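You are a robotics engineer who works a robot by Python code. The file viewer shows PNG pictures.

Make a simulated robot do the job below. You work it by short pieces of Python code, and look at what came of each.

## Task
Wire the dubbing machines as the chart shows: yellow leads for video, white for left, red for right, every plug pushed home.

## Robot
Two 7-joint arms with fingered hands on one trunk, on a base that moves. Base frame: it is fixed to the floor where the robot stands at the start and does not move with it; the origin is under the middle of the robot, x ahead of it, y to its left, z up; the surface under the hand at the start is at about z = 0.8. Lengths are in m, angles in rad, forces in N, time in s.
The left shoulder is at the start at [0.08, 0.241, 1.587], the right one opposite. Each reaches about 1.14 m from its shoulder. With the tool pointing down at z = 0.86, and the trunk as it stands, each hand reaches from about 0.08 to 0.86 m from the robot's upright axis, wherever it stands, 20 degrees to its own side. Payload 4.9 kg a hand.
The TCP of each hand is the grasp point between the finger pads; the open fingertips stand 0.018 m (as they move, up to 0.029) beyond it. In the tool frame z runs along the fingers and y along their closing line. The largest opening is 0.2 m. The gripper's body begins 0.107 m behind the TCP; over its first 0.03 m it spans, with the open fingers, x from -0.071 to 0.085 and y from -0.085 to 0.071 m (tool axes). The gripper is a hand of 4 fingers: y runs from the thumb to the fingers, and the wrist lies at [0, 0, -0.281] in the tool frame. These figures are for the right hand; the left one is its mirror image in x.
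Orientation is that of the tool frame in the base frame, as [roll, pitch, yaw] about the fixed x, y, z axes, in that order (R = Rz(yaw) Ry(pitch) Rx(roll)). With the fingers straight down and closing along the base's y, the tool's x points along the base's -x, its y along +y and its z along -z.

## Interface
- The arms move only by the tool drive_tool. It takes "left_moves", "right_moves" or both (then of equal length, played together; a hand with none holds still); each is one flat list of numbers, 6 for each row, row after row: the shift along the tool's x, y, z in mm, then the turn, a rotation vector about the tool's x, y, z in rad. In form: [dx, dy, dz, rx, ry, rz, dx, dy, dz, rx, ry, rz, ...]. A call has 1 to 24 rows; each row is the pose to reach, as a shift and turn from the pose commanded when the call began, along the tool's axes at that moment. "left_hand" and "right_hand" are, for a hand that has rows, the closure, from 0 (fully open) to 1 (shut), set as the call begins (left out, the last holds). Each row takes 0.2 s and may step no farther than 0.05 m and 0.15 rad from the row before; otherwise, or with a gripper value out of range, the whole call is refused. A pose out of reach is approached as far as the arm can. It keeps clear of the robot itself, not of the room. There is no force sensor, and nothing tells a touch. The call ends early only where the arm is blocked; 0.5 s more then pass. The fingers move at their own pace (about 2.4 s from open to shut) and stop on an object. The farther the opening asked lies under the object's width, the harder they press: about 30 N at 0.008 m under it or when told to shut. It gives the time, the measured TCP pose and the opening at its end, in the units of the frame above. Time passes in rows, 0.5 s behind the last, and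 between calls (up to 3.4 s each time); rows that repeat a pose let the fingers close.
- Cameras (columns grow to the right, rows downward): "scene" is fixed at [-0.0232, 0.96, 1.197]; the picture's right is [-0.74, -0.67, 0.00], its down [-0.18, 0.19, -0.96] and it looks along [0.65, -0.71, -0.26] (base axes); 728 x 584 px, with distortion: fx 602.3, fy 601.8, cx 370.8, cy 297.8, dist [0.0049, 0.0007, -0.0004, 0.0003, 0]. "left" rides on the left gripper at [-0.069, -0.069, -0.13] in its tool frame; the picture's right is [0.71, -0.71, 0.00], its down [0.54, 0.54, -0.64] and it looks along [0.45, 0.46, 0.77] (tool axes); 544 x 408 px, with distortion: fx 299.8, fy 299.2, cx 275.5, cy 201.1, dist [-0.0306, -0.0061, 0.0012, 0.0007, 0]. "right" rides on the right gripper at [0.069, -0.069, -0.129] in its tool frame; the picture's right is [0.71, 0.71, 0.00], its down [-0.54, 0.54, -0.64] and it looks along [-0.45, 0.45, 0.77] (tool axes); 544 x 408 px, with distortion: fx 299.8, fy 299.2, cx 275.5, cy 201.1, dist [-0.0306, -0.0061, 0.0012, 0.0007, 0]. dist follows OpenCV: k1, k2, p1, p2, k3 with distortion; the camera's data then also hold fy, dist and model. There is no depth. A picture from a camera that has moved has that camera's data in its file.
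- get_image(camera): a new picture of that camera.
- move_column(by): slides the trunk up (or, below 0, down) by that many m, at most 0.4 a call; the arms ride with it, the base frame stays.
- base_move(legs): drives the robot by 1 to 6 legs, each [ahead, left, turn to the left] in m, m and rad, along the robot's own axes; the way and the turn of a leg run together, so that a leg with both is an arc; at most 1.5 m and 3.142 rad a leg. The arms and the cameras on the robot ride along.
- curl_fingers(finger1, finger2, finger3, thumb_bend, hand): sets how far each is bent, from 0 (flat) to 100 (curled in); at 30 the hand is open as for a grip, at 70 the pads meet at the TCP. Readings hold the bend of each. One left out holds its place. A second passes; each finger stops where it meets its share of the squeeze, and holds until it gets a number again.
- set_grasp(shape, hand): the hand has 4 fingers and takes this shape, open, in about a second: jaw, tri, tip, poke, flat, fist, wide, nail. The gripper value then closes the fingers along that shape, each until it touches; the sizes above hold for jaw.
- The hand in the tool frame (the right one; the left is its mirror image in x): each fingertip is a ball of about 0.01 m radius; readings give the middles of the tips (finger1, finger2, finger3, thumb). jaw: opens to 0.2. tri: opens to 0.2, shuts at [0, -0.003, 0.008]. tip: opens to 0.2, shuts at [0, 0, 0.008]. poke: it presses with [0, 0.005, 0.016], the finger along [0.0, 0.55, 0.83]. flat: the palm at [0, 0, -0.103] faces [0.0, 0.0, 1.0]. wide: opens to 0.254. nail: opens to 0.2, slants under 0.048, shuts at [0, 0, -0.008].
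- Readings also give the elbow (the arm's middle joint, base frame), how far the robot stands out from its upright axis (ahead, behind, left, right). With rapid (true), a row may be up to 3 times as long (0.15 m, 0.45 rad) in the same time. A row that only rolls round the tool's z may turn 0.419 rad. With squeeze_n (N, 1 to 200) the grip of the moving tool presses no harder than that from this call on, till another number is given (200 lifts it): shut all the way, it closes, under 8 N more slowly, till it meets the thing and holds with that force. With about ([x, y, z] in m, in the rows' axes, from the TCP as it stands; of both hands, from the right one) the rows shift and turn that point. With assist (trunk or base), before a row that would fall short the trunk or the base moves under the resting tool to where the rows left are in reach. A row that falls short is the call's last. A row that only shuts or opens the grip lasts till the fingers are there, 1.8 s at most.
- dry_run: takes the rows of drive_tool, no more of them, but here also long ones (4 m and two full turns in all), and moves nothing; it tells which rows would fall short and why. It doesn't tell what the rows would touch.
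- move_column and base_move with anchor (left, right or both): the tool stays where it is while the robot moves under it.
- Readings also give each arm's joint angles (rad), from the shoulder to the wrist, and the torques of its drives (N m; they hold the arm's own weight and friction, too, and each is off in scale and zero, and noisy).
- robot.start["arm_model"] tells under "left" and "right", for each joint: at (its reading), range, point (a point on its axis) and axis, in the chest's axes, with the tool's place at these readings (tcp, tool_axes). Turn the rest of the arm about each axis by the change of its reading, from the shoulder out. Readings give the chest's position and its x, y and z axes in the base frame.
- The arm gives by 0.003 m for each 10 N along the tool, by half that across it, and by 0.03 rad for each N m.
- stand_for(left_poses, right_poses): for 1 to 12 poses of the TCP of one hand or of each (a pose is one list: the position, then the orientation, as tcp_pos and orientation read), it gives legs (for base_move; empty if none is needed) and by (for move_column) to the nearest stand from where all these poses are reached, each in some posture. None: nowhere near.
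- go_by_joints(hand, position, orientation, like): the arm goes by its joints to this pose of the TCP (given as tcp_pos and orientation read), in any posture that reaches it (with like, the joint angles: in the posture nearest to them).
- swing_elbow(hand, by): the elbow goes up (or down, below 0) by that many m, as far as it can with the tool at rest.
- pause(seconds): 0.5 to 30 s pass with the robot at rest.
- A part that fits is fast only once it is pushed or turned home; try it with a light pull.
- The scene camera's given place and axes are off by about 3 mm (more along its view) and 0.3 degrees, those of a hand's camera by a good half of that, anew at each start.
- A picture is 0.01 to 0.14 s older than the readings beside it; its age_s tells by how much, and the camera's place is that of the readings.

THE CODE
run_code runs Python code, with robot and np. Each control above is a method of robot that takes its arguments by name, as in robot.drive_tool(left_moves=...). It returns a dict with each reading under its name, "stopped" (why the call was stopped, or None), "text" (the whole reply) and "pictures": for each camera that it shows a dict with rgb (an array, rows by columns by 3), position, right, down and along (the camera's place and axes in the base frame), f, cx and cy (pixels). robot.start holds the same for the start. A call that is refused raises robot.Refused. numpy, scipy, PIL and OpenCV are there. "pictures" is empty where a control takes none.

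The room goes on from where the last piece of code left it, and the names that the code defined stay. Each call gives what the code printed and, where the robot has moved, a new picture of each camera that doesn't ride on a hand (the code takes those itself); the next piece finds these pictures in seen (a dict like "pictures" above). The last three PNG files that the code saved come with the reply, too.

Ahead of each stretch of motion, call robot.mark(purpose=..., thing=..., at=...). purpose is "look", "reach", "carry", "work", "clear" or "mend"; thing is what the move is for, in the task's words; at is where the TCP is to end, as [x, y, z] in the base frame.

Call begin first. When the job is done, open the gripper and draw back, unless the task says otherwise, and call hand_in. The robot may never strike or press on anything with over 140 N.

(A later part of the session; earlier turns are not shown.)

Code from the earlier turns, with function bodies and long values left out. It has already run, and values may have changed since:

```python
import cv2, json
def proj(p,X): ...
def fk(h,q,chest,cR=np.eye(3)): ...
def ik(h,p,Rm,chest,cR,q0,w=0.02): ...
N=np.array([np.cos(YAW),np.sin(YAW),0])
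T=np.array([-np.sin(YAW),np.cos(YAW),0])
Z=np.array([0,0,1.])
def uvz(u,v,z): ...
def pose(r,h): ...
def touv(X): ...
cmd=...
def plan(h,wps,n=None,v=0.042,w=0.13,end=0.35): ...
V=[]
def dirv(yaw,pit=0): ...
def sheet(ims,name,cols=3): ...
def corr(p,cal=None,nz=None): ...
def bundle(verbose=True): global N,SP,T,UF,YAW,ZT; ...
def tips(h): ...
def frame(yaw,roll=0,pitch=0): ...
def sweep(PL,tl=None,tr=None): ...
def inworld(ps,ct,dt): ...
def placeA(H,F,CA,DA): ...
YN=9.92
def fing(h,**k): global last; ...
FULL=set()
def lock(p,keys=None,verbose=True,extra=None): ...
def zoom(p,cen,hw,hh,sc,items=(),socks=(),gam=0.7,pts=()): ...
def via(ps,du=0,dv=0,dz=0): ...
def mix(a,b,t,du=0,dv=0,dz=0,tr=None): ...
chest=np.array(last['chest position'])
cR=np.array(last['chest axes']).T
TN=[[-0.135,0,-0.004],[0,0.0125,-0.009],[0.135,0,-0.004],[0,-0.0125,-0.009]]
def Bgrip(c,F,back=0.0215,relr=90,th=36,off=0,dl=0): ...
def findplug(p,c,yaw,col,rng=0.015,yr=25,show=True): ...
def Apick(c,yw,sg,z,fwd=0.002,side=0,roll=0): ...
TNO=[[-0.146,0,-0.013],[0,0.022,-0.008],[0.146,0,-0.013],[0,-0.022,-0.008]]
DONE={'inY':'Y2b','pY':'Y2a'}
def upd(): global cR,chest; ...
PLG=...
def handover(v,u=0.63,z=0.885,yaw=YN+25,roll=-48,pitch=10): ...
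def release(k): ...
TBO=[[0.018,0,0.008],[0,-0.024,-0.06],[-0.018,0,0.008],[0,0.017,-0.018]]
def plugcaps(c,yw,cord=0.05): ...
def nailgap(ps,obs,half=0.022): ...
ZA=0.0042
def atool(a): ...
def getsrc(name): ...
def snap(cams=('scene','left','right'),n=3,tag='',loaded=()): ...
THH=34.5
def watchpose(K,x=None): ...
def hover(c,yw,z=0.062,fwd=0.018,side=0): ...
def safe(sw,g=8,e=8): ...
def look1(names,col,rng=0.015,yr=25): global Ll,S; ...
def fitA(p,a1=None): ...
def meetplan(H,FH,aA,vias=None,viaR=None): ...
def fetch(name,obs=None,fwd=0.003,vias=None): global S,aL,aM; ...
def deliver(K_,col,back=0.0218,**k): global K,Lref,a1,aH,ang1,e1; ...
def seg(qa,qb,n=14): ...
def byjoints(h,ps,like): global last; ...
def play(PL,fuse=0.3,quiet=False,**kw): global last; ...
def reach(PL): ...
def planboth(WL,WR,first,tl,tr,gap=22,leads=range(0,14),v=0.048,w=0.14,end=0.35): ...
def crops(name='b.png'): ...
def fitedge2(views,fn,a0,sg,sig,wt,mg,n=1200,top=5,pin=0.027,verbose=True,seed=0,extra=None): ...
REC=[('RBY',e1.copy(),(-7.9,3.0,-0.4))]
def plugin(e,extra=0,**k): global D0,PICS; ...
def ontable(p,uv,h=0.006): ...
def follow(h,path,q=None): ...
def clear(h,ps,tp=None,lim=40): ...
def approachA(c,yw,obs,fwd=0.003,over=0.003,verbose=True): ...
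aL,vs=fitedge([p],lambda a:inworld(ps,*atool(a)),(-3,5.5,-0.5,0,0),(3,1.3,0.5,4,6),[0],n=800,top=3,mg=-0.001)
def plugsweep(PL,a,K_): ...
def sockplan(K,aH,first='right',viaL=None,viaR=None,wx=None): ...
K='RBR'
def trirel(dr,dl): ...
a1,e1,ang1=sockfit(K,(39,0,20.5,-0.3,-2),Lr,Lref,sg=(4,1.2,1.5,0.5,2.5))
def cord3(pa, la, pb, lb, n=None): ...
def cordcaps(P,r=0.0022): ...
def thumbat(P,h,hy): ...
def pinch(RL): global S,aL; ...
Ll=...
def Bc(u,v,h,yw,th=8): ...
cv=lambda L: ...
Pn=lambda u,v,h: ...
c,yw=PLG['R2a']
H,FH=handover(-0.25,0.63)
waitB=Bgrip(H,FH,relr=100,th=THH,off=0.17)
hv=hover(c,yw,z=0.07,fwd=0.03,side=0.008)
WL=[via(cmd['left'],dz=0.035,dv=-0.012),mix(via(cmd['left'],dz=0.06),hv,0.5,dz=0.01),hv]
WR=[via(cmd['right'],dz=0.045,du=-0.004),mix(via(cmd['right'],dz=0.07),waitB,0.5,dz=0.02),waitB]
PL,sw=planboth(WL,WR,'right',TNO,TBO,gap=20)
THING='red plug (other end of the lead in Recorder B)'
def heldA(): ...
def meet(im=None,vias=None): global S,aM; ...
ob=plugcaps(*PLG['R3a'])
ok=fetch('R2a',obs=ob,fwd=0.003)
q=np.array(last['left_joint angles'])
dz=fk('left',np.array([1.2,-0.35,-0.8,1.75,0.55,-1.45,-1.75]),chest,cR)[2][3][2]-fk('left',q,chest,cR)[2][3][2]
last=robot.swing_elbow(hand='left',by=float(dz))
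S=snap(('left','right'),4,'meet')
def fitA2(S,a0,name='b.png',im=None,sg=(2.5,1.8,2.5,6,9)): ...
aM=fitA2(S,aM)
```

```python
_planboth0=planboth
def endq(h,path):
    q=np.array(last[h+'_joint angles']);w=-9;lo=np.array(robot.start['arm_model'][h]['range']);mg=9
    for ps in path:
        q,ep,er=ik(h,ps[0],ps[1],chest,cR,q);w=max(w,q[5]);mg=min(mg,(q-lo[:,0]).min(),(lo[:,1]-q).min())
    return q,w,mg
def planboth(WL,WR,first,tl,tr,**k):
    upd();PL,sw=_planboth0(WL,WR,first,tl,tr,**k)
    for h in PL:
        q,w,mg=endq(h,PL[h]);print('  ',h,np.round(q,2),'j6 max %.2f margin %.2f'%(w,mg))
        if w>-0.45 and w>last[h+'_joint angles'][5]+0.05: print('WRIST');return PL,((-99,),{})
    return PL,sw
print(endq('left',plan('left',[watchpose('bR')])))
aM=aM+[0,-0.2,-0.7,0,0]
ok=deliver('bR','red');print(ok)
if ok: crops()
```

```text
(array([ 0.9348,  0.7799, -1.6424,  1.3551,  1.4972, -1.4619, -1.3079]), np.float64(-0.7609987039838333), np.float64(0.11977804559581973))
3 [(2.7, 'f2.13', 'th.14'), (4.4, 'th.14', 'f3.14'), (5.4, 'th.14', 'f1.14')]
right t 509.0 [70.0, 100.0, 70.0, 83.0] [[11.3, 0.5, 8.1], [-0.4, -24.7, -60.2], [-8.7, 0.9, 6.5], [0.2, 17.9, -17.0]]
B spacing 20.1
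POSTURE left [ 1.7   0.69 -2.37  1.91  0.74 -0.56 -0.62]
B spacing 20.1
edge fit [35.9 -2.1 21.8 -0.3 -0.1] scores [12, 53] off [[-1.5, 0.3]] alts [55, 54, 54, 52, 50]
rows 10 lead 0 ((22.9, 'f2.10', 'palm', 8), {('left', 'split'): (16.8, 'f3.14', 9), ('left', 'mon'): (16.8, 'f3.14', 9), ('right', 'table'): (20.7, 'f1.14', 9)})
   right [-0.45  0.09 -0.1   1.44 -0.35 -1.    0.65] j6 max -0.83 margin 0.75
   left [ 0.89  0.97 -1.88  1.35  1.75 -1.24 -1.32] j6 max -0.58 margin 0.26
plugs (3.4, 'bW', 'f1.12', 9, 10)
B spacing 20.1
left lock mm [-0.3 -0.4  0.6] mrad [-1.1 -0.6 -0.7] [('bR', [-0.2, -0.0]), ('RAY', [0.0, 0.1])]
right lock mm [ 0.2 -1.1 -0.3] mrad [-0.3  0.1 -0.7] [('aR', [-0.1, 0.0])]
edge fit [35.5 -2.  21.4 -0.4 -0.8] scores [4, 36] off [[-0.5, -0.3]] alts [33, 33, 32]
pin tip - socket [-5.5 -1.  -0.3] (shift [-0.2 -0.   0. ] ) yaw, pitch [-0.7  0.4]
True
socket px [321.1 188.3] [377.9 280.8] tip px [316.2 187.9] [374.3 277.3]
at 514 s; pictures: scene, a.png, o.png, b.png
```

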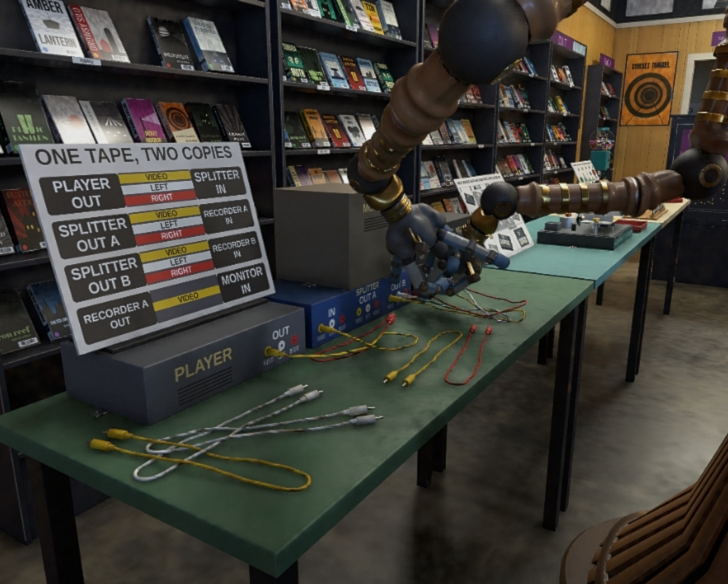

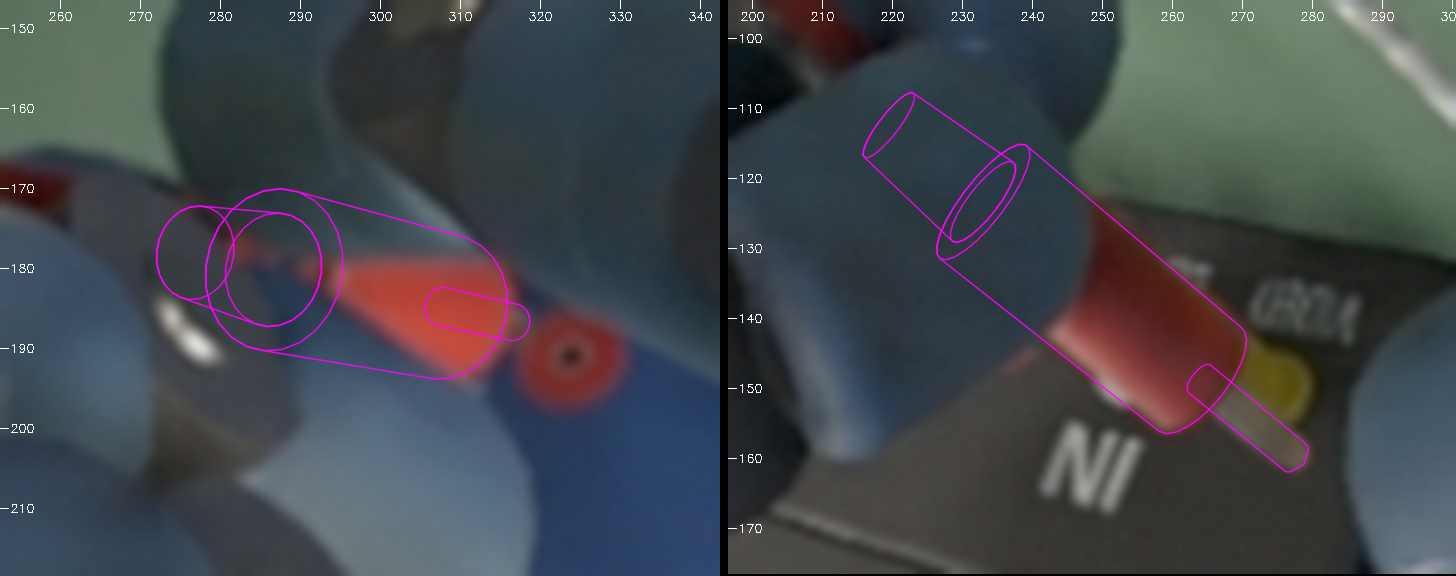

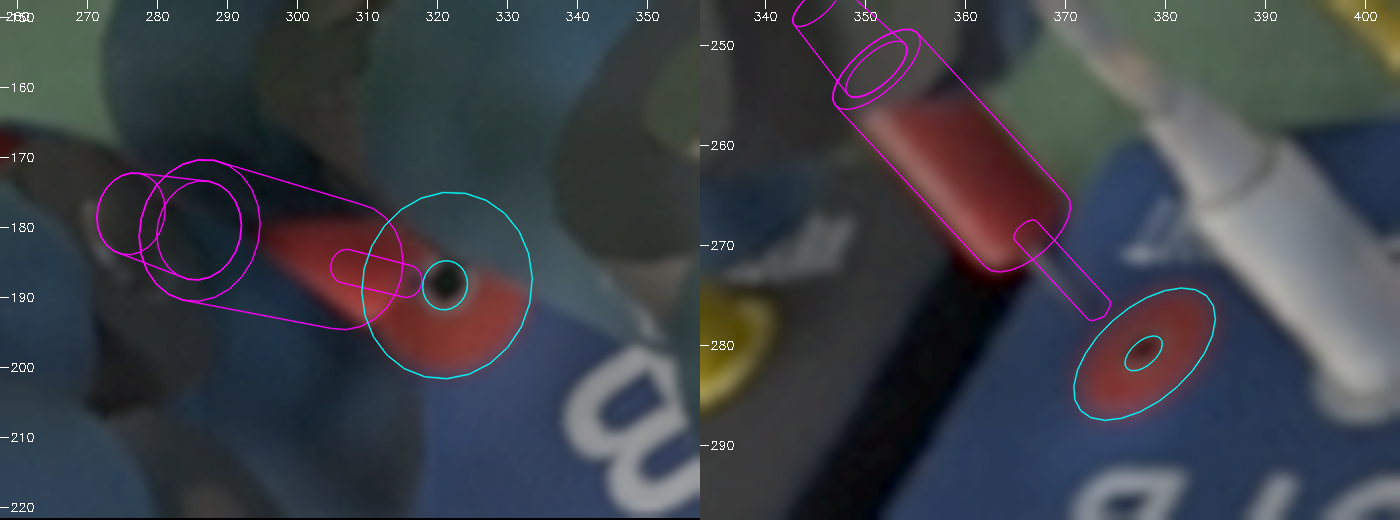

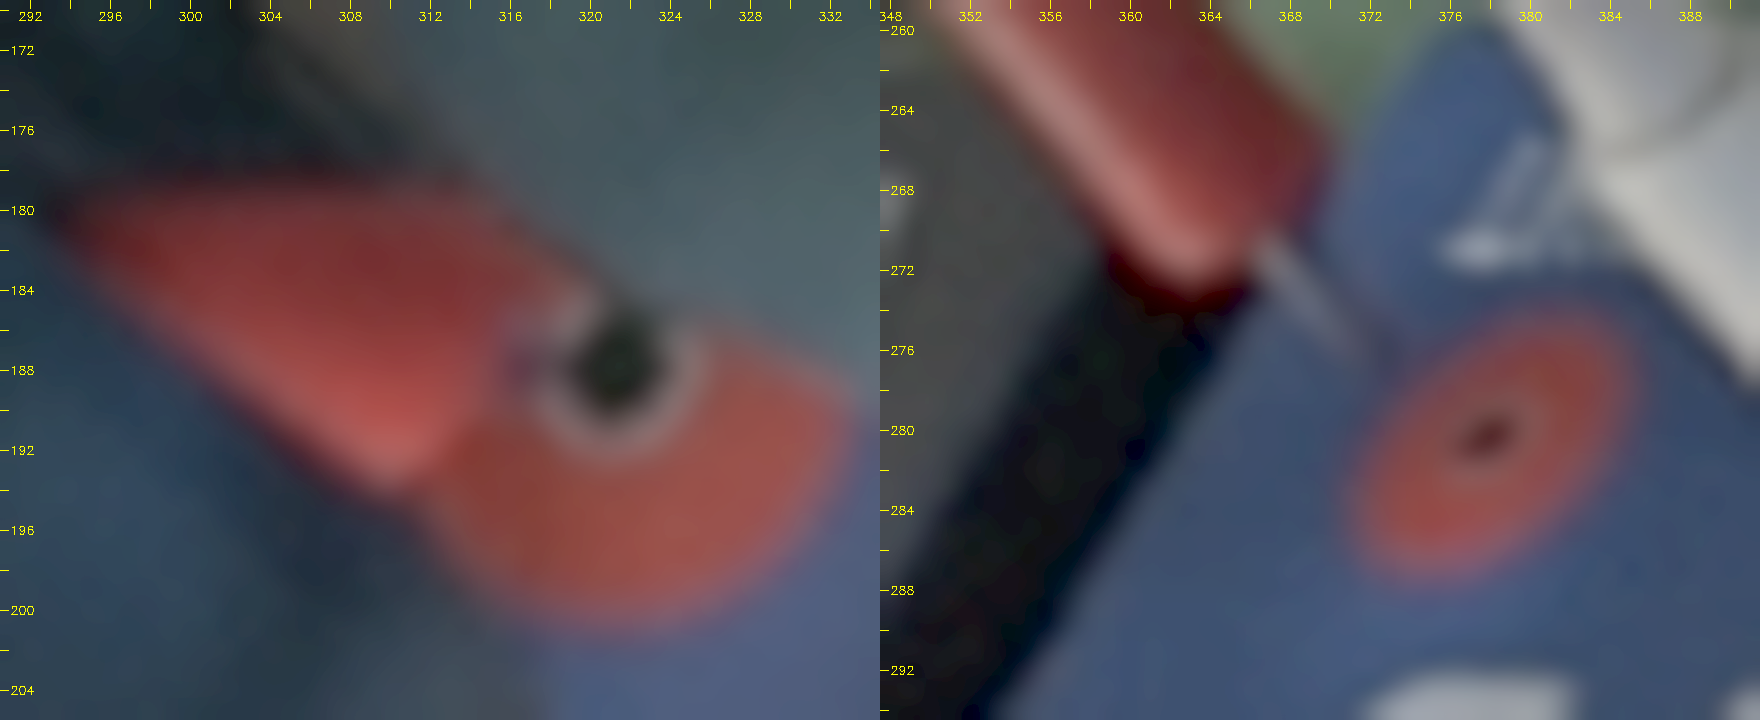

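```python
REC.append(('bR',e1.copy()))
ok=plugin([-5.6,-0.1,-0.9])
```

```text
force [ 2.3 -0.2 -0.2] tips from socket [-44.3   3.2  -2.8] bent -1.2 apart 20.2
[shift -0.8 -0.6] gap 10.8 yaw -0.8 pitch 1.0 scores [23, 23, 19, 19, 20, 20, 21, 22, 22, 22, 24, 25, 26, 25, 22, 18, 13] hole grey 26
top 29.2 give [-5.4  1.1 -4.2] force [21.1 -0.1  2.8] tips from socket [-29.    0.8  -2.9] bent -0.9 apart 20.1
[shift 0.1 -0.6] tips 29.0, home at 33.4
force [-4.1 -0.1  2.6] tips from socket [-36.    2.1  -3.3] bent 1.9 apart 17.8
[shift -0.9 -0.9] HOME, see picture
at 518 s; pictures: scene, o.png
```

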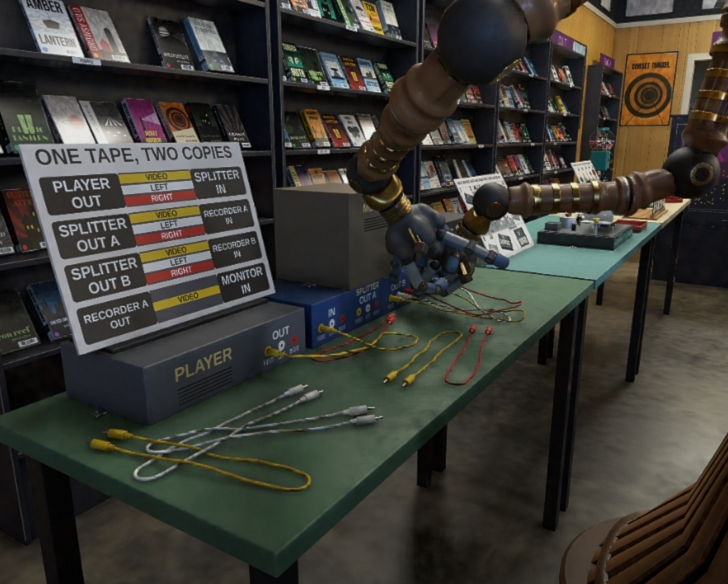

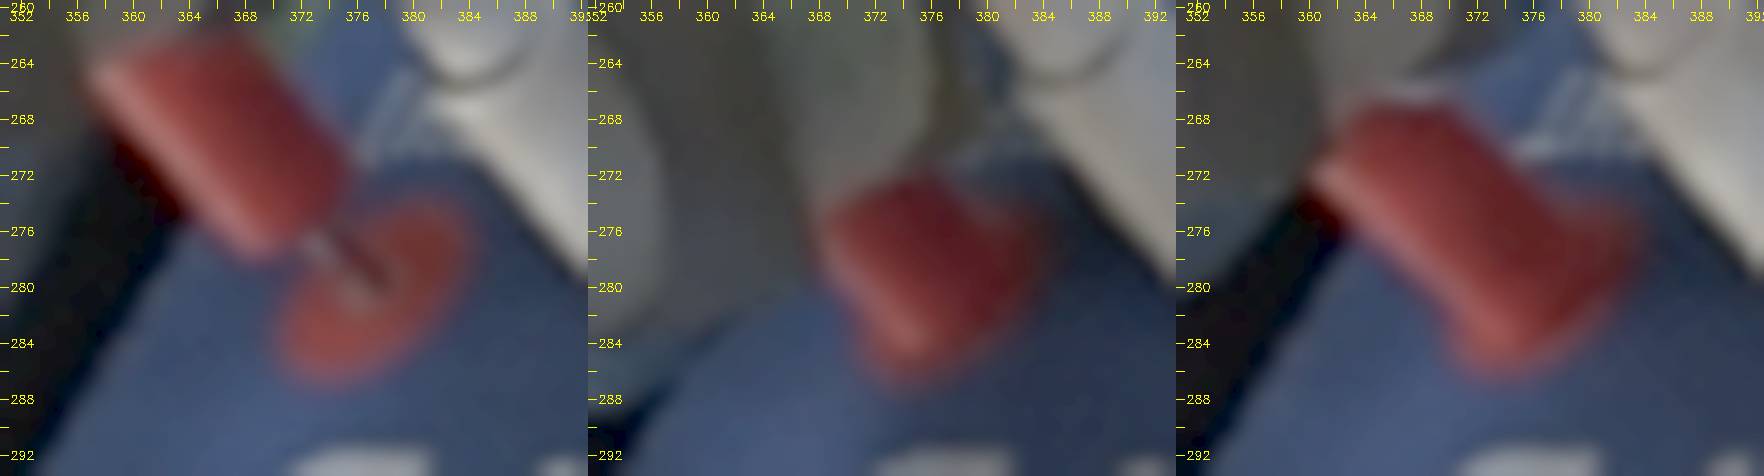

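```python
FULL.add('bR');DONE['bR']='R2a'
pv=lock(corr([p for p in V if p['tag']=='pull' and p['cam']=='left'][-1]));ph=lock(corr([p for p in V if p['tag']=='hover' and p['cam']=='left'][-1]))
def topview(p,u0,u1,v0,v1,h=0.003,sc=3.0,grid=0.02):
    W=int((v1-v0)*1e3*sc);Hh=int((u1-u0)*1e3*sc);vv,uu=np.meshgrid(v1-(np.arange(W)+.5)/sc*1e-3,u1-(np.arange(Hh)+.5)/sc*1e-3)
    P=uu.reshape(-1,1)*N+vv.reshape(-1,1)*T+(ZT+h)*Z;q=proj(p,P);dep=(P-p['position'])@p['along'];rr=np.linalg.norm(np.cross(P-p['position'],p['along']),axis=1)/np.maximum(dep,1e-6);q[(dep<0.02)|(rr>1.3)]=-10
    q=np.nan_to_num(q,nan=-10).reshape(Hh,W,2).astype(np.float32);im=cv2.remap(p['rgb'],q,None,cv2.INTER_CUBIC);im=np.ascontiguousarray((255*(im/255.)**0.7).astype(np.uint8))
    for v in np.arange(np.ceil(v0/grid)*grid,v1,grid):
        x=int((v1-v)*1e3*sc);cv2.putText(im,'%d'%round(v*1e3),(x-12,12),0,0.38,(255,255,255),1)
        for u in np.arange(np.ceil(u0/grid)*grid,u1,grid): cv2.circle(im,(x,int((u1-u)*1e3*sc)),1,(255,255,255),-1)
    for u in np.arange(np.ceil(u0/grid)*grid,u1,grid): cv2.putText(im,'%d'%round(u*1e3),(2,int((u1-u)*1e3*sc)+4),0,0.38,(255,255,255),1)
    return im
sheet([topview(pv,0.55,0.825,-0.3,0.0,0.005,2.8),topview(ph,0.55,0.825,-0.3,0.0,0.005,2.8)],'a.png',2)
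Sx=snap(('scene',),6,'map');sheet([topview(Sx['scene'],0.49,0.86,-0.5,0.65,0.004,1.5,0.05)],'b.png')
```

```text
no sockets
left lock mm [ 0.1 -1.6 -0.5] mrad [-0.5  0.5 -1.8] [('aR', [-0.1, -0.1])]
at 518 s; pictures: a.png, b.png
```

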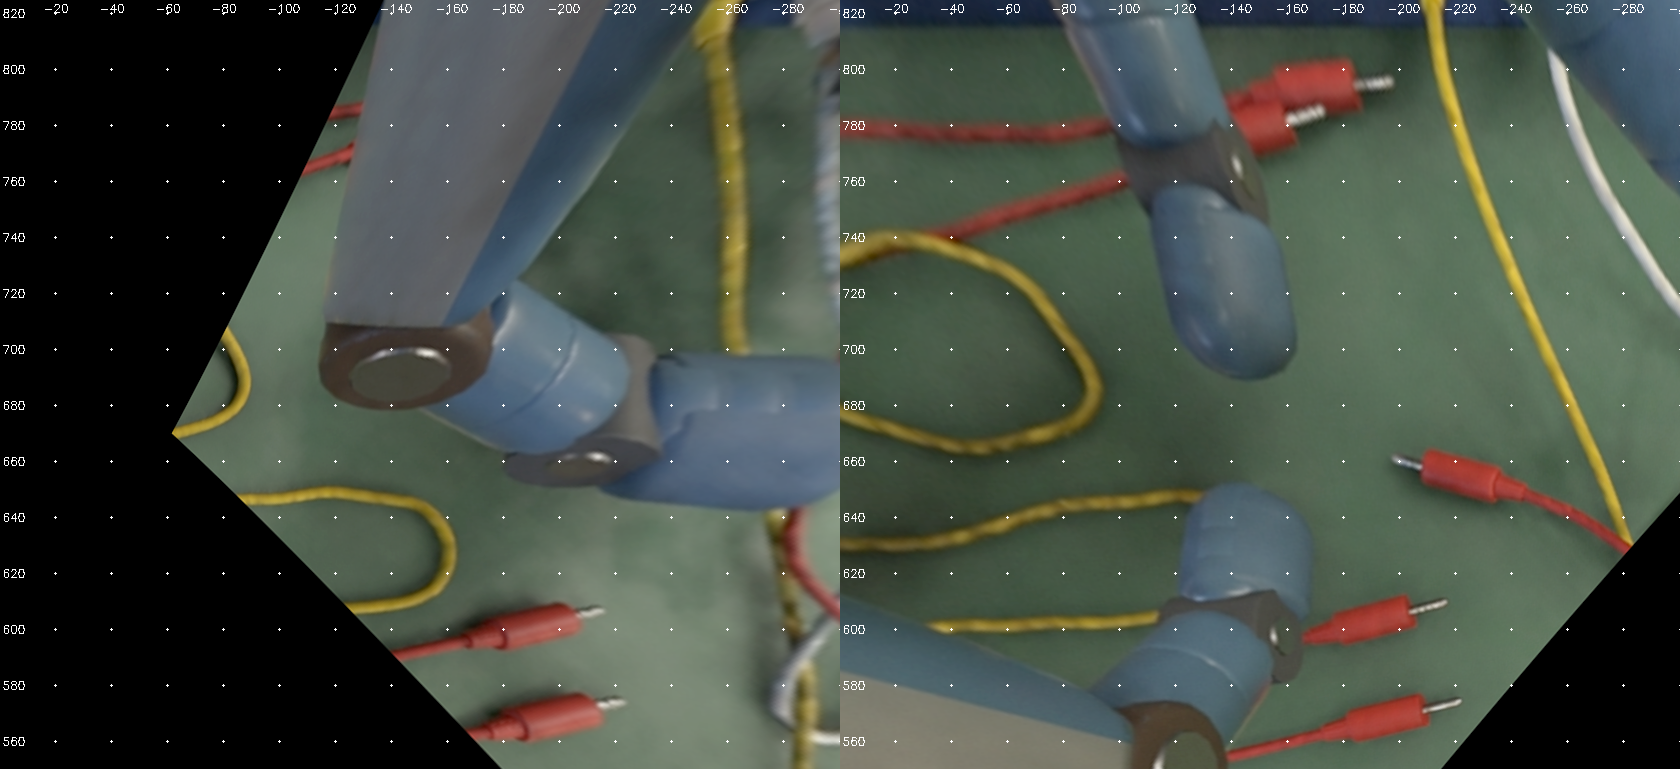

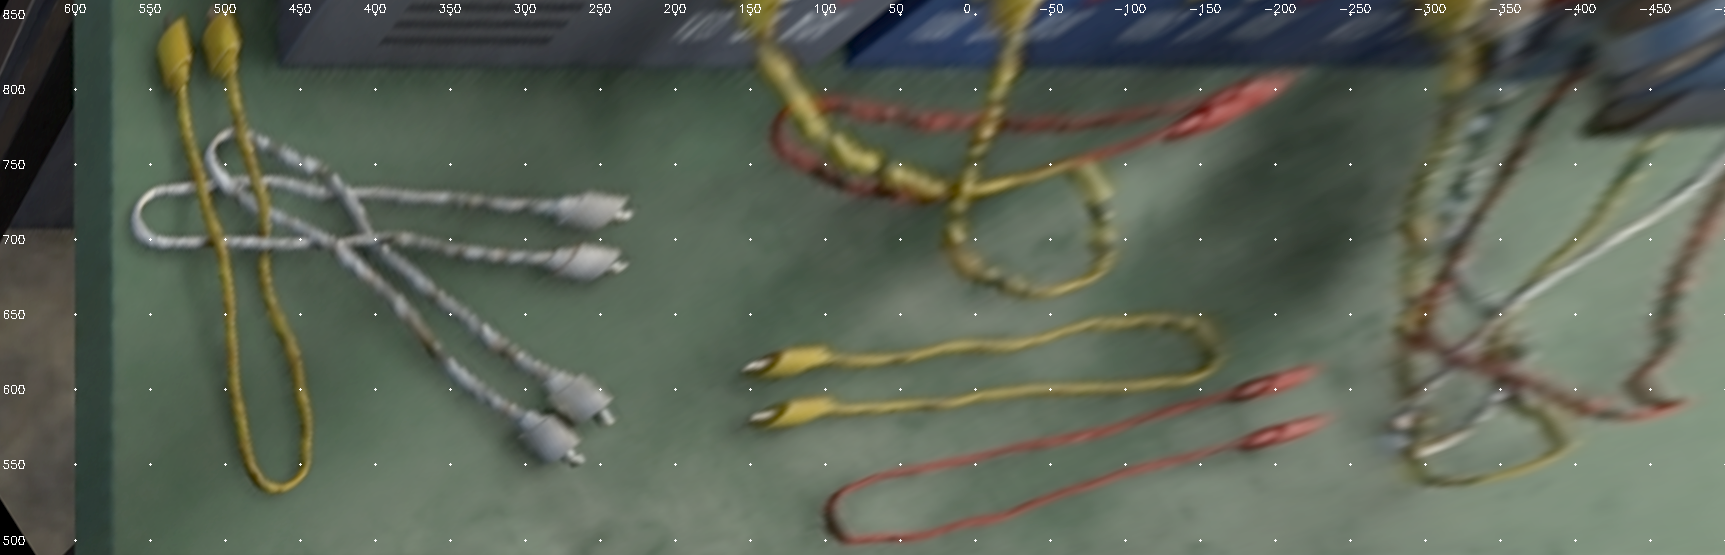

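```python
PLG['R1a']=findplug(ph,uvz(0.794,-0.170,ZT+0.006),-72,'R',0.004,10)
F3=np.array([0.146,0,-0.0126])
def rake(u,v,h=0.0095,yw=YN,pt=-13,rl=0):
    F=frame(yw,rl,pt);x=F[:,0];z=-F[:,2];Rm=np.stack([x,np.cross(z,x),z],1);return (uvz(u,v,ZT+h)-Rm@F3,Rm)
upd();q0=np.array(last['left_joint angles']);print(np.round(q0,2))
tg=rake(0.755,-0.095,0.075)
print(clear('left',rake(0.797,-0.118),TNO,50),touv(tg[0]))
for j1 in (-0.2,0.1,0.4,0.7):
    q,ep,er=ik('left',tg[0],tg[1],chest,cR,np.array([j1,0.1,-0.2-j1*0.6,1.5,0.0,-1.6,-1.3]));print(np.round(q,2),round(ep*1e3,1),np.round(seg(q0,q),3),np.round(fk('left',q,chest,cR)[2][3],2))
```

```text
coarse [ 0.7931 -0.1711  0.8046] -73 0.66 fine [ 0.7918 -0.1717  0.8046] -72.9 q 0.91 seen 1.00
[ 0.9   1.02 -1.93  1.39  1.79 -1.2  -1.31]
{'split': (7.6, 'f3.14'), 'mon': (7.6, 'f3.14'), 'table': (0.6, 'f3.14')} [ 0.6099 -0.095   0.8942]
[ 0.79  0.16 -0.98  1.68  0.18 -1.99 -1.34] 0.4 [  0.059   0.     -4.7   -15.4     0.21    1.127] [0.27 0.03 1.13]
[ 0.8   0.16 -0.99  1.68  0.19 -1.99 -1.34] 0.3 [  0.057   0.     -3.2   -15.7     0.205   1.127] [0.27 0.03 1.13]
[ 0.81  0.17 -1.    1.68  0.19 -1.99 -1.34] 0.2 [  0.055   0.     -1.9   -15.5     0.201   1.127] [0.27 0.04 1.13]
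[ 0.82  0.17 -1.01  1.68  0.2  -1.99 -1.33] 0.1 [  0.054   0.     -0.8   -15.1     0.198   1.127] [0.27 0.04 1.13]
at 518 s; pictures: none, as the robot has not moved
```

```python
def ikq(h,path,q=None):
    q=np.array(last[h+'_joint angles']) if q is None else q;E=0
    for ps in path: q,ep,er=ik(h,ps[0],ps[1],chest,cR,q);E=max(E,ep)
    return q,round(E*1e3,1)
c0=cmd['left']
for pt in (-9,):
    r1=rake(0.765,-0.097,0.05,pt=pt);path=plan('left',[mix(via(c0,du=-0.02),r1,0.5,dz=0.01),r1]);q,E=ikq('left',path);print(pt,np.round(q,2),E)
    q,E=ikq('left',[rake(0.771,-0.098,pt=pt),rake(0.72,-0.13,pt=pt),rake(0.665,-0.165,pt=pt)],q);print(np.round(q,2),E,clear('left',rake(0.771,-0.098,pt=pt),TNO,50))
    hv=hover(uvz(0.665,-0.195,0),-85,z=0.07,fwd=0.03,side=0.008);cmd['left']=rake(0.72,-0.15,pt=pt);path=plan('left',[hv]);cmd['left']=c0
    q,E=ikq('left',path,q);print(np.round(q,2),E)
    cmd['left']=hv;Hh,Fh=handover(-0.22,0.63);a=placeA(Hh,Fh,*atool([-3,-1,-1,0,0]));path=plan('left',[mix(hv,a,0.45,tr=0.35),a]);cmd['left']=c0
    q,E=ikq('left',path,q);print(np.round(q,2),E)
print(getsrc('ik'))
```

```text
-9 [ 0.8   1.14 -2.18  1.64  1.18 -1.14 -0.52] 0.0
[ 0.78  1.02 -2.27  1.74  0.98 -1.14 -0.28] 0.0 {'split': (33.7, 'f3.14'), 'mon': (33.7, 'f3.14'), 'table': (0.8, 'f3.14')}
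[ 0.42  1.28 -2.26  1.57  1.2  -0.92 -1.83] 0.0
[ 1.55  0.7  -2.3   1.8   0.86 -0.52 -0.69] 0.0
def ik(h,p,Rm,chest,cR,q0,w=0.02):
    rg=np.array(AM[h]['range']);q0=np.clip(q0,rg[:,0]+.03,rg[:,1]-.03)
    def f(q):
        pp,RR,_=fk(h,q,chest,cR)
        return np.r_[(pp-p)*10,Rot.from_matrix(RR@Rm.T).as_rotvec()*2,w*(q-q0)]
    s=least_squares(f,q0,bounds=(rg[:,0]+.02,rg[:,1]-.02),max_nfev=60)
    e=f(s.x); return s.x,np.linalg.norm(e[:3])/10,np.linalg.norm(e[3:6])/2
at 518 s; pictures: none, as the robot has not moved
```

```python
def rake(u,v,h=0.0095,yw=YN,pt=-9,rl=0):
    F=frame(yw,rl,pt);x=F[:,0];z=-F[:,2];Rm=np.stack([x,np.cross(z,x),z],1);return (uvz(u,v,ZT+h)-Rm@F3,Rm)
def leave(WL,Hv,off=0.17,viaR=None,first='right'):
    global H,FH
    H,FH=Hv;waitB=Bgrip(H,FH,relr=100,th=THH,off=off);c1=cmd['right']
    WR=[via(c1,du=-0.010,dz=0.016)]+(viaR or [mix(via(c1,du=-0.06,dz=0.06),waitB,0.3)])+[waitB]
    return planboth(WL,WR,first,TNO,TBO,gap=20)
r1=rake(0.769,-0.097,0.04)
PL,sw=leave([mix(via(cmd['left'],du=-0.02),r1,0.5,dz=0.012),r1],handover(-0.225,0.63))
if safe(sw):
    release(K);THING='red plugs for OUT A and Recorder A'
    robot.mark(purpose='reach',thing=THING+': rake them away from the splitter',at=[float(x) for x in r1[0]])
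    play(PL);S=snap(('left','scene'),3,'rake');Ll=lock(S['left']);tp=Ll['hp']['left'];print(touv(tp[0]+tp[1]@np.array(last['left_fingertips'])[2]))
    sheet([cv2.resize(Ll['rgb'],(816,612)),topview(Ll,0.6,0.825,-0.26,0.02,0.004,2.9)],'a.png',2)
```

```text
rows 10 lead 1 ((21.2, 'f2.11', 'cam', 0), {('left', 'split'): (17.0, 'f3.14', 0), ('left', 'mon'): (17.0, 'f3.14', 0)})
   right [-0.3  -0.36  0.39  1.84  1.3  -1.31 -0.52] j6 max -1.01 margin 0.58
   left [ 0.79  1.13 -2.18  1.6   1.19 -1.12 -0.53] j6 max -1.09 margin 0.39
right t 519.0 [69.0, 100.0, 67.0, 82.0] [[13.9, -2.4, 7.0], [-0.3, -24.9, -59.7], [-17.6, 0.0, 8.3], [-0.2, 16.4, -17.7]]
right t 521.6 pinch uvz [ 0.5579 -0.3803  0.9492] err mm [-0.1  0.1 -0.3] q [-0.35 -0.38  0.42  1.84  1.31 -1.28 -0.52]
left t 521.6 pinch uvz [ 0.6232 -0.0967  0.8432] err mm [1.7 0.3 2.1] q [ 0.78  1.16 -2.21  1.61  1.21 -1.08 -0.52]
no sockets
Traceback (most recent call last):
  File "code307", line 13, in <module>
    play(PL);S=snap(('left','scene'),3,'rake');Ll=lock(S['left']);tp=Ll['hp']['left'];print(touv(tp[0]+tp[1]@np.array(last['left_fingertips'])[2]))
                                                                     ~~^^^^^^
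KeyError: 'hp'
at 522 s; pictures: scene
```

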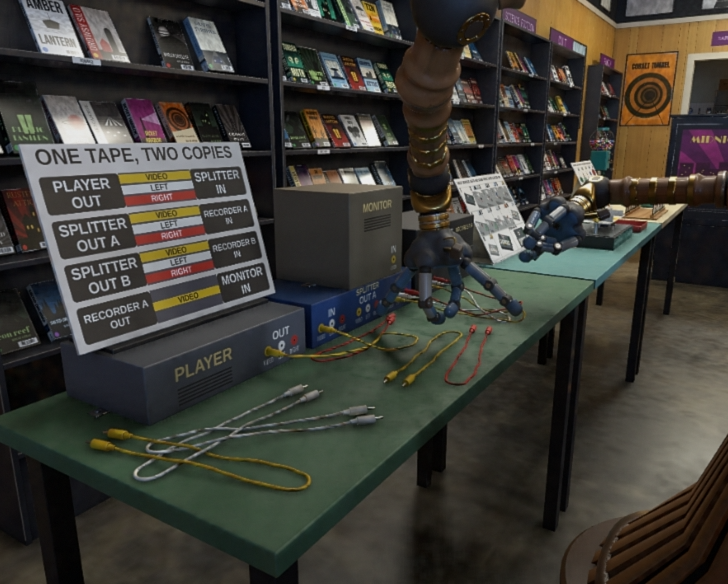

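```python
tp=pose(S['left']['read'],'left');print(touv(tp[0]+tp[1]@np.array(last['left_fingertips'])[2]))
sheet([cv2.resize(Ll['rgb'],(816,612)),topview(Ll,0.6,0.825,-0.26,0.02,0.004,2.9)],'a.png',2)
```

```text
[ 0.7704 -0.0961  0.8414]
at 522 s; pictures: a.png
```

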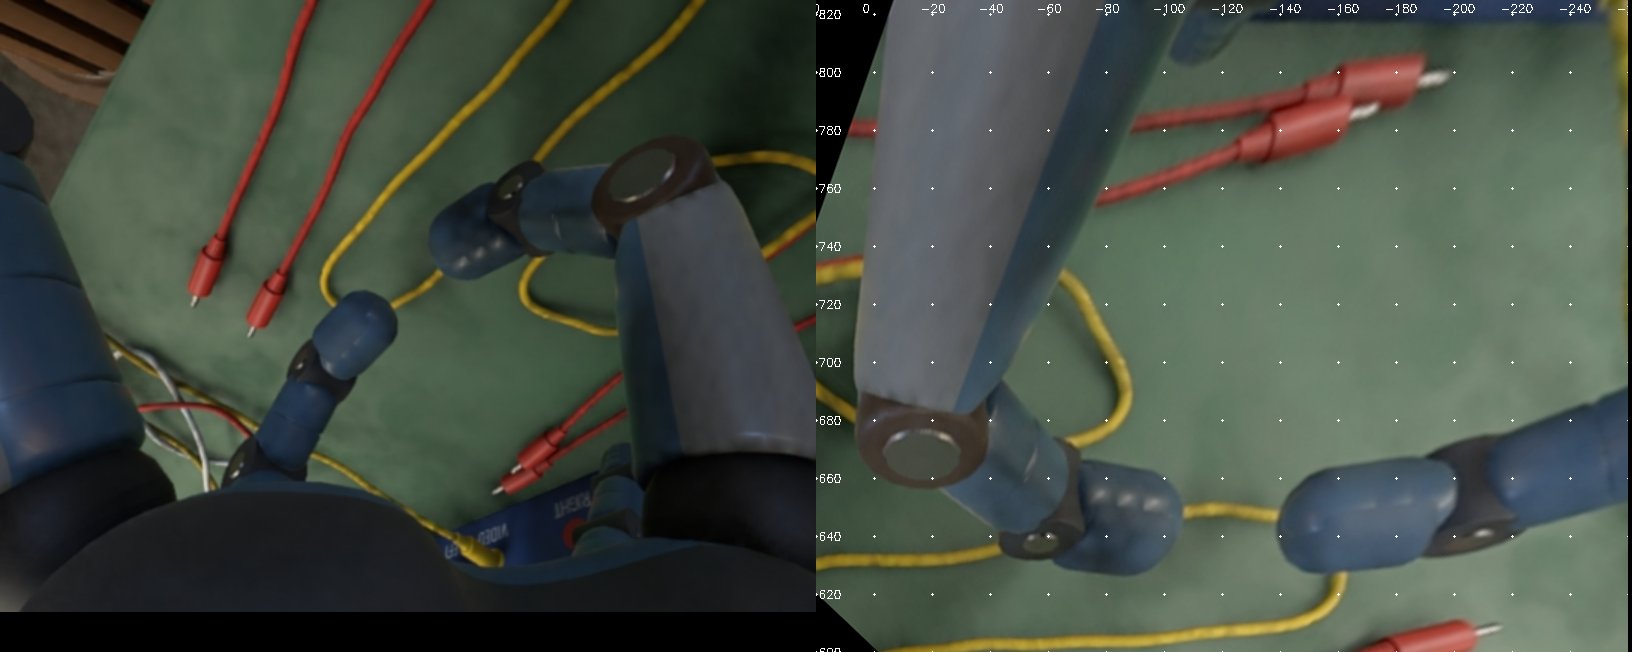

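```python
RL=[rake(0.7715,-0.097,0.022),rake(0.7715,-0.097,0.008)]
c0=cmd['left'];cmd['left']=RL[-1];RL+=plan('left',[rake(0.758,-0.113,0.008),rake(0.72,-0.142,0.008),rake(0.674,-0.168,0.008)],v=0.024,end=0.6);cmd['left']=c0
RL+=[rake(0.679,-0.164,0.028),rake(0.71,-0.15,0.045),rake(0.75,-0.135,0.047)]
print(len(RL),sweep({'left':RL},TNO,TBO),reach({'left':RL}),endq('left',RL))
robot.mark(purpose='work',thing='rake the nearer red plug away from the splitter',at=[float(x) for x in rake(0.674,-0.168)[0]])
play({'left':RL},fuse=0);S=snap(('left','scene'),3,'rake');Ll=S['left']
sheet([cv2.resize(Ll['rgb'],(816,612)),topview(S['scene'],0.58,0.825,-0.3,0.02,0.004,2.5)],'a.png',2)
```

```text
11 ((117.2, 'palm', 'f1.14', 7), {('left', 'table'): (-0.7, 'f3.14', 1)}) True (array([ 0.7338,  1.1351, -2.1902,  1.6547,  1.1725, -1.121 , -0.425 ]), np.float64(-1.0529234762591637), np.float64(0.28302562293912326))
left t 524.5 pinch uvz [ 0.6027 -0.1334  0.8476] err mm [ 0.1  1.5 -0.5] q [ 0.74  1.14 -2.21  1.66  1.17 -1.11 -0.42]
at 524 s; pictures: scene, a.png
```

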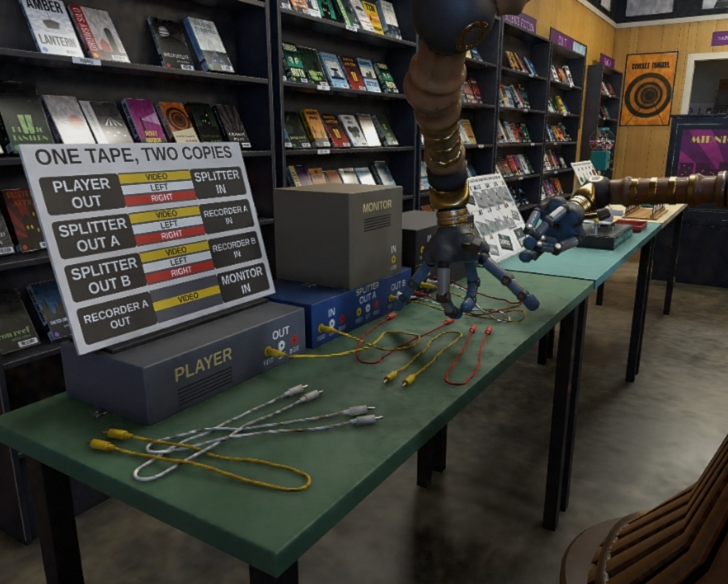

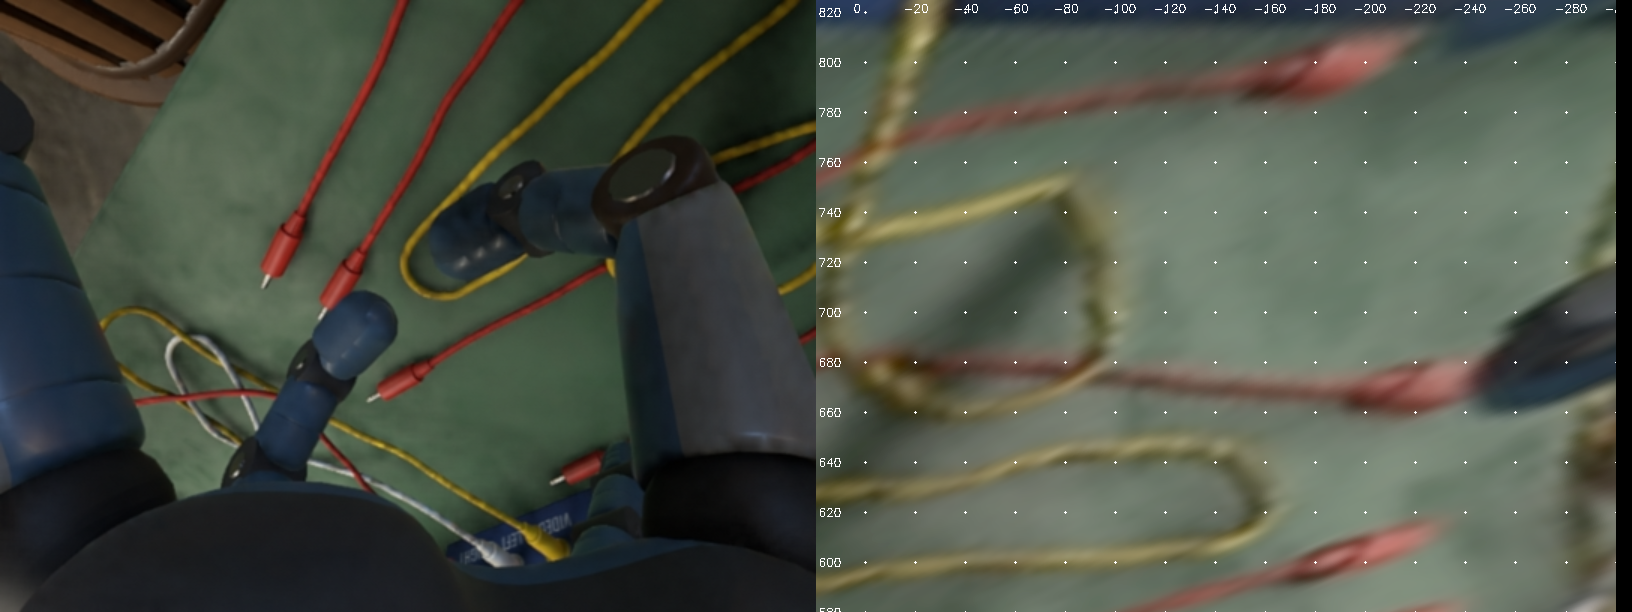

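```python
A_=ontable(Ll,(278,249));B_=ontable(Ll,(245,268));d_=(B_-A_)/np.linalg.norm(B_-A_);PLG['R1b']=findplug(Ll,B_-0.027*d_,np.degrees(np.arctan2(d_[1],d_[0])),'R',0.006,12)
RL=[rake(0.785,-0.122,0.036),rake(0.7975,-0.118,0.022),rake(0.798,-0.118,0.008)]
c0=cmd['left'];cmd['left']=RL[-1];RL+=plan('left',[rake(0.765,-0.127,0.008),rake(0.724,-0.138,0.008)],v=0.024,end=0.6);cmd['left']=c0
RL+=[rake(0.728,-0.136,0.028),rake(0.728,-0.136,0.06)]
sw=sweep({'left':RL},TNO,TBO);print(len(RL),sw,reach({'left':RL}))
robot.mark(purpose='work',thing='rake the farther red plug away from the splitter',at=[float(x) for x in rake(0.724,-0.138)[0]])
play({'left':RL},fuse=0);S=snap(('left','scene'),3,'rake');Ll=S['left']
sheet([cv2.resize(Ll['rgb'],(816,612)),topview(S['scene'],0.58,0.825,-0.3,0.02,0.004,2.5)],'a.png',2)
upd();q0=np.array(last['left_joint angles']);hv=hover(*PLG['R1b'],z=0.07,fwd=0.03,side=0.008)
for q1 in ([0.68,0.33,-1.21,1.56,0.31,-1.67,-2.5],[0.3,0.3,-0.7,1.5,0.3,-1.6,-2.6],[0.0,0.3,-0.3,1.5,0.2,-1.6,-2.7]):
    q,ep,er=ik('left',hv[0],hv[1],chest,cR,np.array(q1));print(np.round(q,2),round(ep*1e3,1),np.round(seg(q0,q),3))
```

```text
coarse [ 0.6679 -0.2141  0.8046] -81 0.95 fine [ 0.6676 -0.2122  0.8046] -83.2 q 0.97 seen 1.00
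9 ((145.5, 'f2.4', 'f1.14', 8), {('left', 'split'): (6.7, 'f3.14', 2), ('left', 'mon'): (6.7, 'f3.14', 2), ('left', 'table'): (-0.7, 'f3.14', 2)}) True
left t 527.0 pinch uvz [ 0.5806 -0.1359  0.8617] err mm [-0.   0.1  0.6] q [ 0.76  1.16 -2.22  1.75  1.14 -1.12 -0.35]
[ 0.58  0.36 -1.23  1.54  0.34 -1.66 -2.53] 0.0 [ 0.061  0.    37.9   59.2    0.262  1.152]
[ 0.3   0.23 -0.78  1.54  0.16 -1.7  -2.69] 0.0 [ 0.157  0.    13.3   53.4    0.455  1.137]
[-0.03  0.18 -0.37  1.54  0.07 -1.71 -2.78] 0.0 [ 0.251  0.    11.    55.9    0.639  1.133]
at 527 s; pictures: scene, a.png
```

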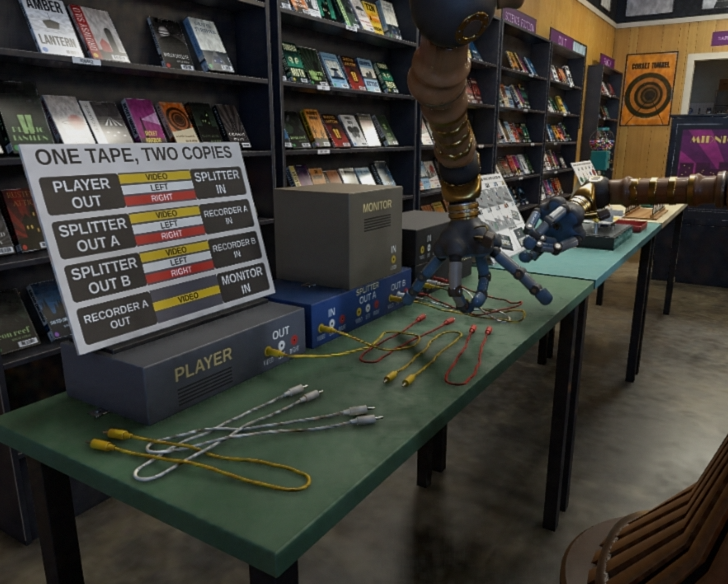

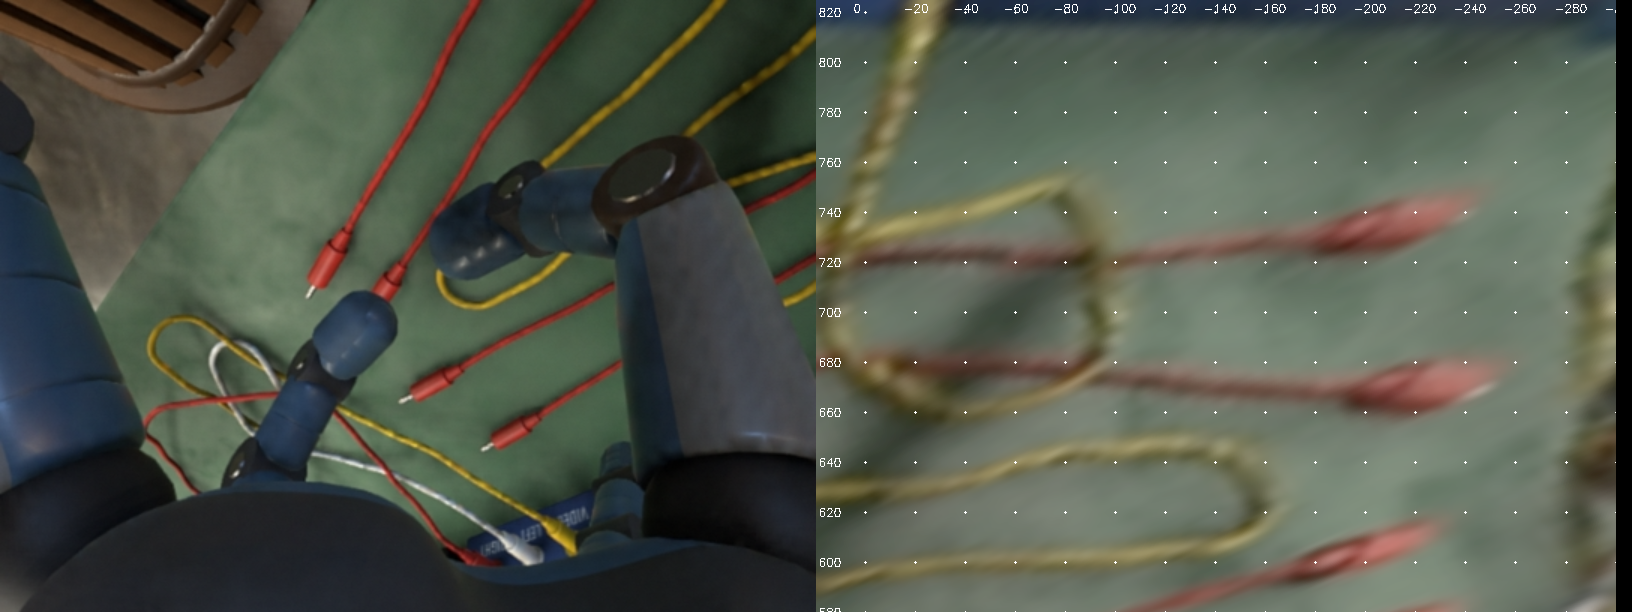

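```python
A_=ontable(Ll,(352,280));B_=ontable(Ll,(321,300));d_=(B_-A_)/np.linalg.norm(B_-A_);PLG['R1a']=findplug(Ll,B_-0.027*d_,np.degrees(np.arctan2(d_[1],d_[0])),'R',0.006,12)
q,ep,er=ik('left',hv[0],hv[1],chest,cR,np.array([0.68,0.33,-1.21,1.56,0.31,-1.67,-2.5]))
THING='red plug for Recorder A';robot.mark(purpose='reach',thing=THING,at=[float(x) for x in hv[0]])
byjoints('left',hv,q);look1(['R1b','R1a'],'R',0.008,12)
```

```text
coarse [ 0.7324 -0.2008  0.8046] -73 0.89 fine [ 0.7317 -0.2     0.8046] -75.3 q 0.98 seen 1.00
left t 530.9 None err [-0.3  0.1 -0.4] [ 0.61  0.35 -1.24  1.56  0.33 -1.67 -2.53]
no sockets
R1b coarse [ 0.6674 -0.2142  0.8046] -86 0.96 fine [ 0.6676 -0.214   0.8046] -85.1 q 0.97 seen 1.00
R1a coarse [ 0.7317 -0.2071  0.8046] -72 0.66 fine [ 0.7321 -0.2031  0.8046] -77.3 q 0.96 seen 1.00
at 531 s; pictures: scene, a.png
```

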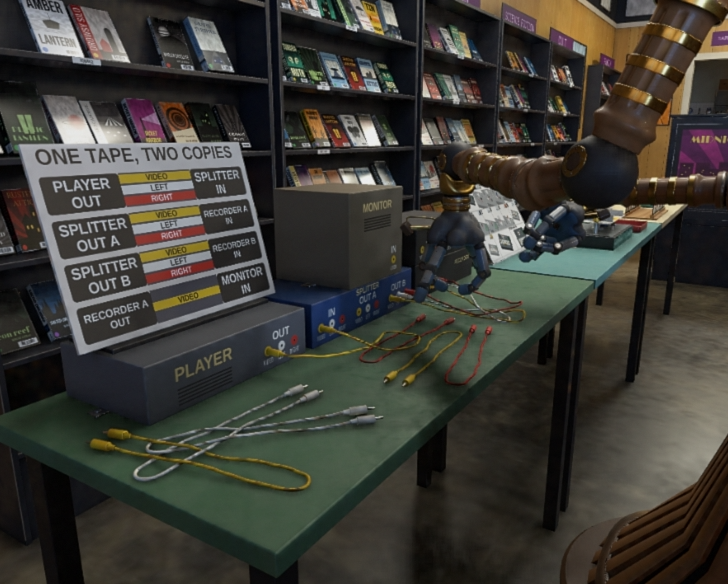

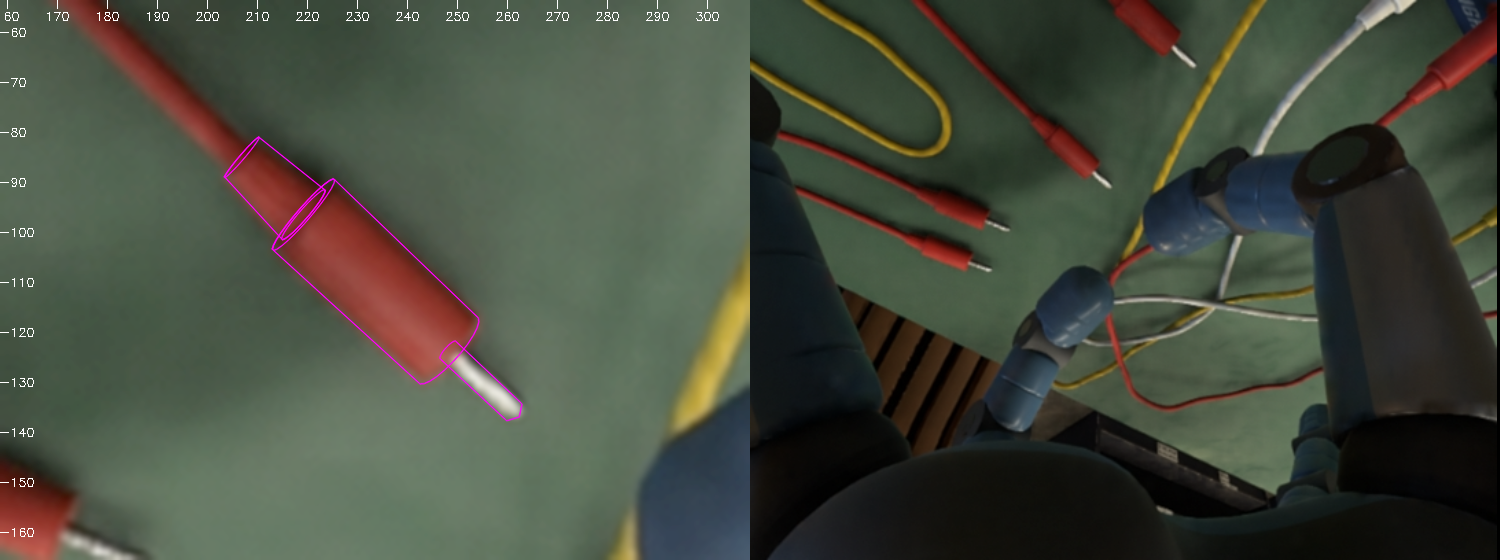

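```python
def meetplan(H,FH,aA,vias=None,viaR=None,tr=TBO):
    a=placeA(H,FH,*atool(aA));b=Bgrip(H,FH,relr=100,th=THH,off=0.035,back=0.025)
    WL=(vias or [mix(cmd['left'],a,0.42,dz=0.022,tr=0.25)])+[a]
    return planboth(WL,(viaR or [])+[b],'left',TN,tr,gap=14,w=0.125,v=0.042)
H,FH=handover(-0.225,0.645)
ok=fetch('R1b',obs=None,fwd=0.0035);print(ok)
```

```text
end clear {'table': (-5.6, 'f2.14')}
left t 532.6 pinch uvz [ 0.6665 -0.2192  0.7937] err mm [-1.  -1.6  1.6] q [ 0.67  0.3  -1.28  1.43  0.29 -1.52 -2.64]
tip heights mm f2 11.6 th 10.6
spacing 25.4 t 534.8 [22.0, 74.0, 25.0, 63.0] [[-121.2, -0.4, 3.9], [-0.4, 12.8, -10.2], [116.2, 0.2, 6.1], [-0.4, -12.6, -9.8]]
edge fit [-3.  -1.  -1.9  1.5  1. ] scores [63] off [] alts [62, 61, 60]
rows 19 lead 0 ((24.6, 'f2.8', 'f1.14', 14), {('left', 'table'): (24.5, 'f1.14', 0)})
   left [ 1.1  -0.36 -0.75  1.77  0.6  -1.34 -1.67] j6 max -1.34 margin 0.36
   right [-0.42 -0.21  0.26  1.61  1.24 -1.05 -0.52] j6 max -1.05 margin 0.73
t 539.9 [26.0, 74.0, 26.0, 63.0] [[-115.8, 0.2, 6.0], [-0.4, 12.4, -9.6], [115.6, 0.8, 6.3], [-0.4, -12.3, -9.1]]
edge fit [-2.7 -1.4 -1.8  1.2  2.1] scores [55] off [] alts [55, 55, 54]
edge fit [-1.9 -0.4 -0.1  0.4  1.4] scores [56, 2] off [[1.2, 1.7]] alts [41, 41, 41, 37, 35, 35]
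True
at 540 s; pictures: scene, a.png, b.png
```

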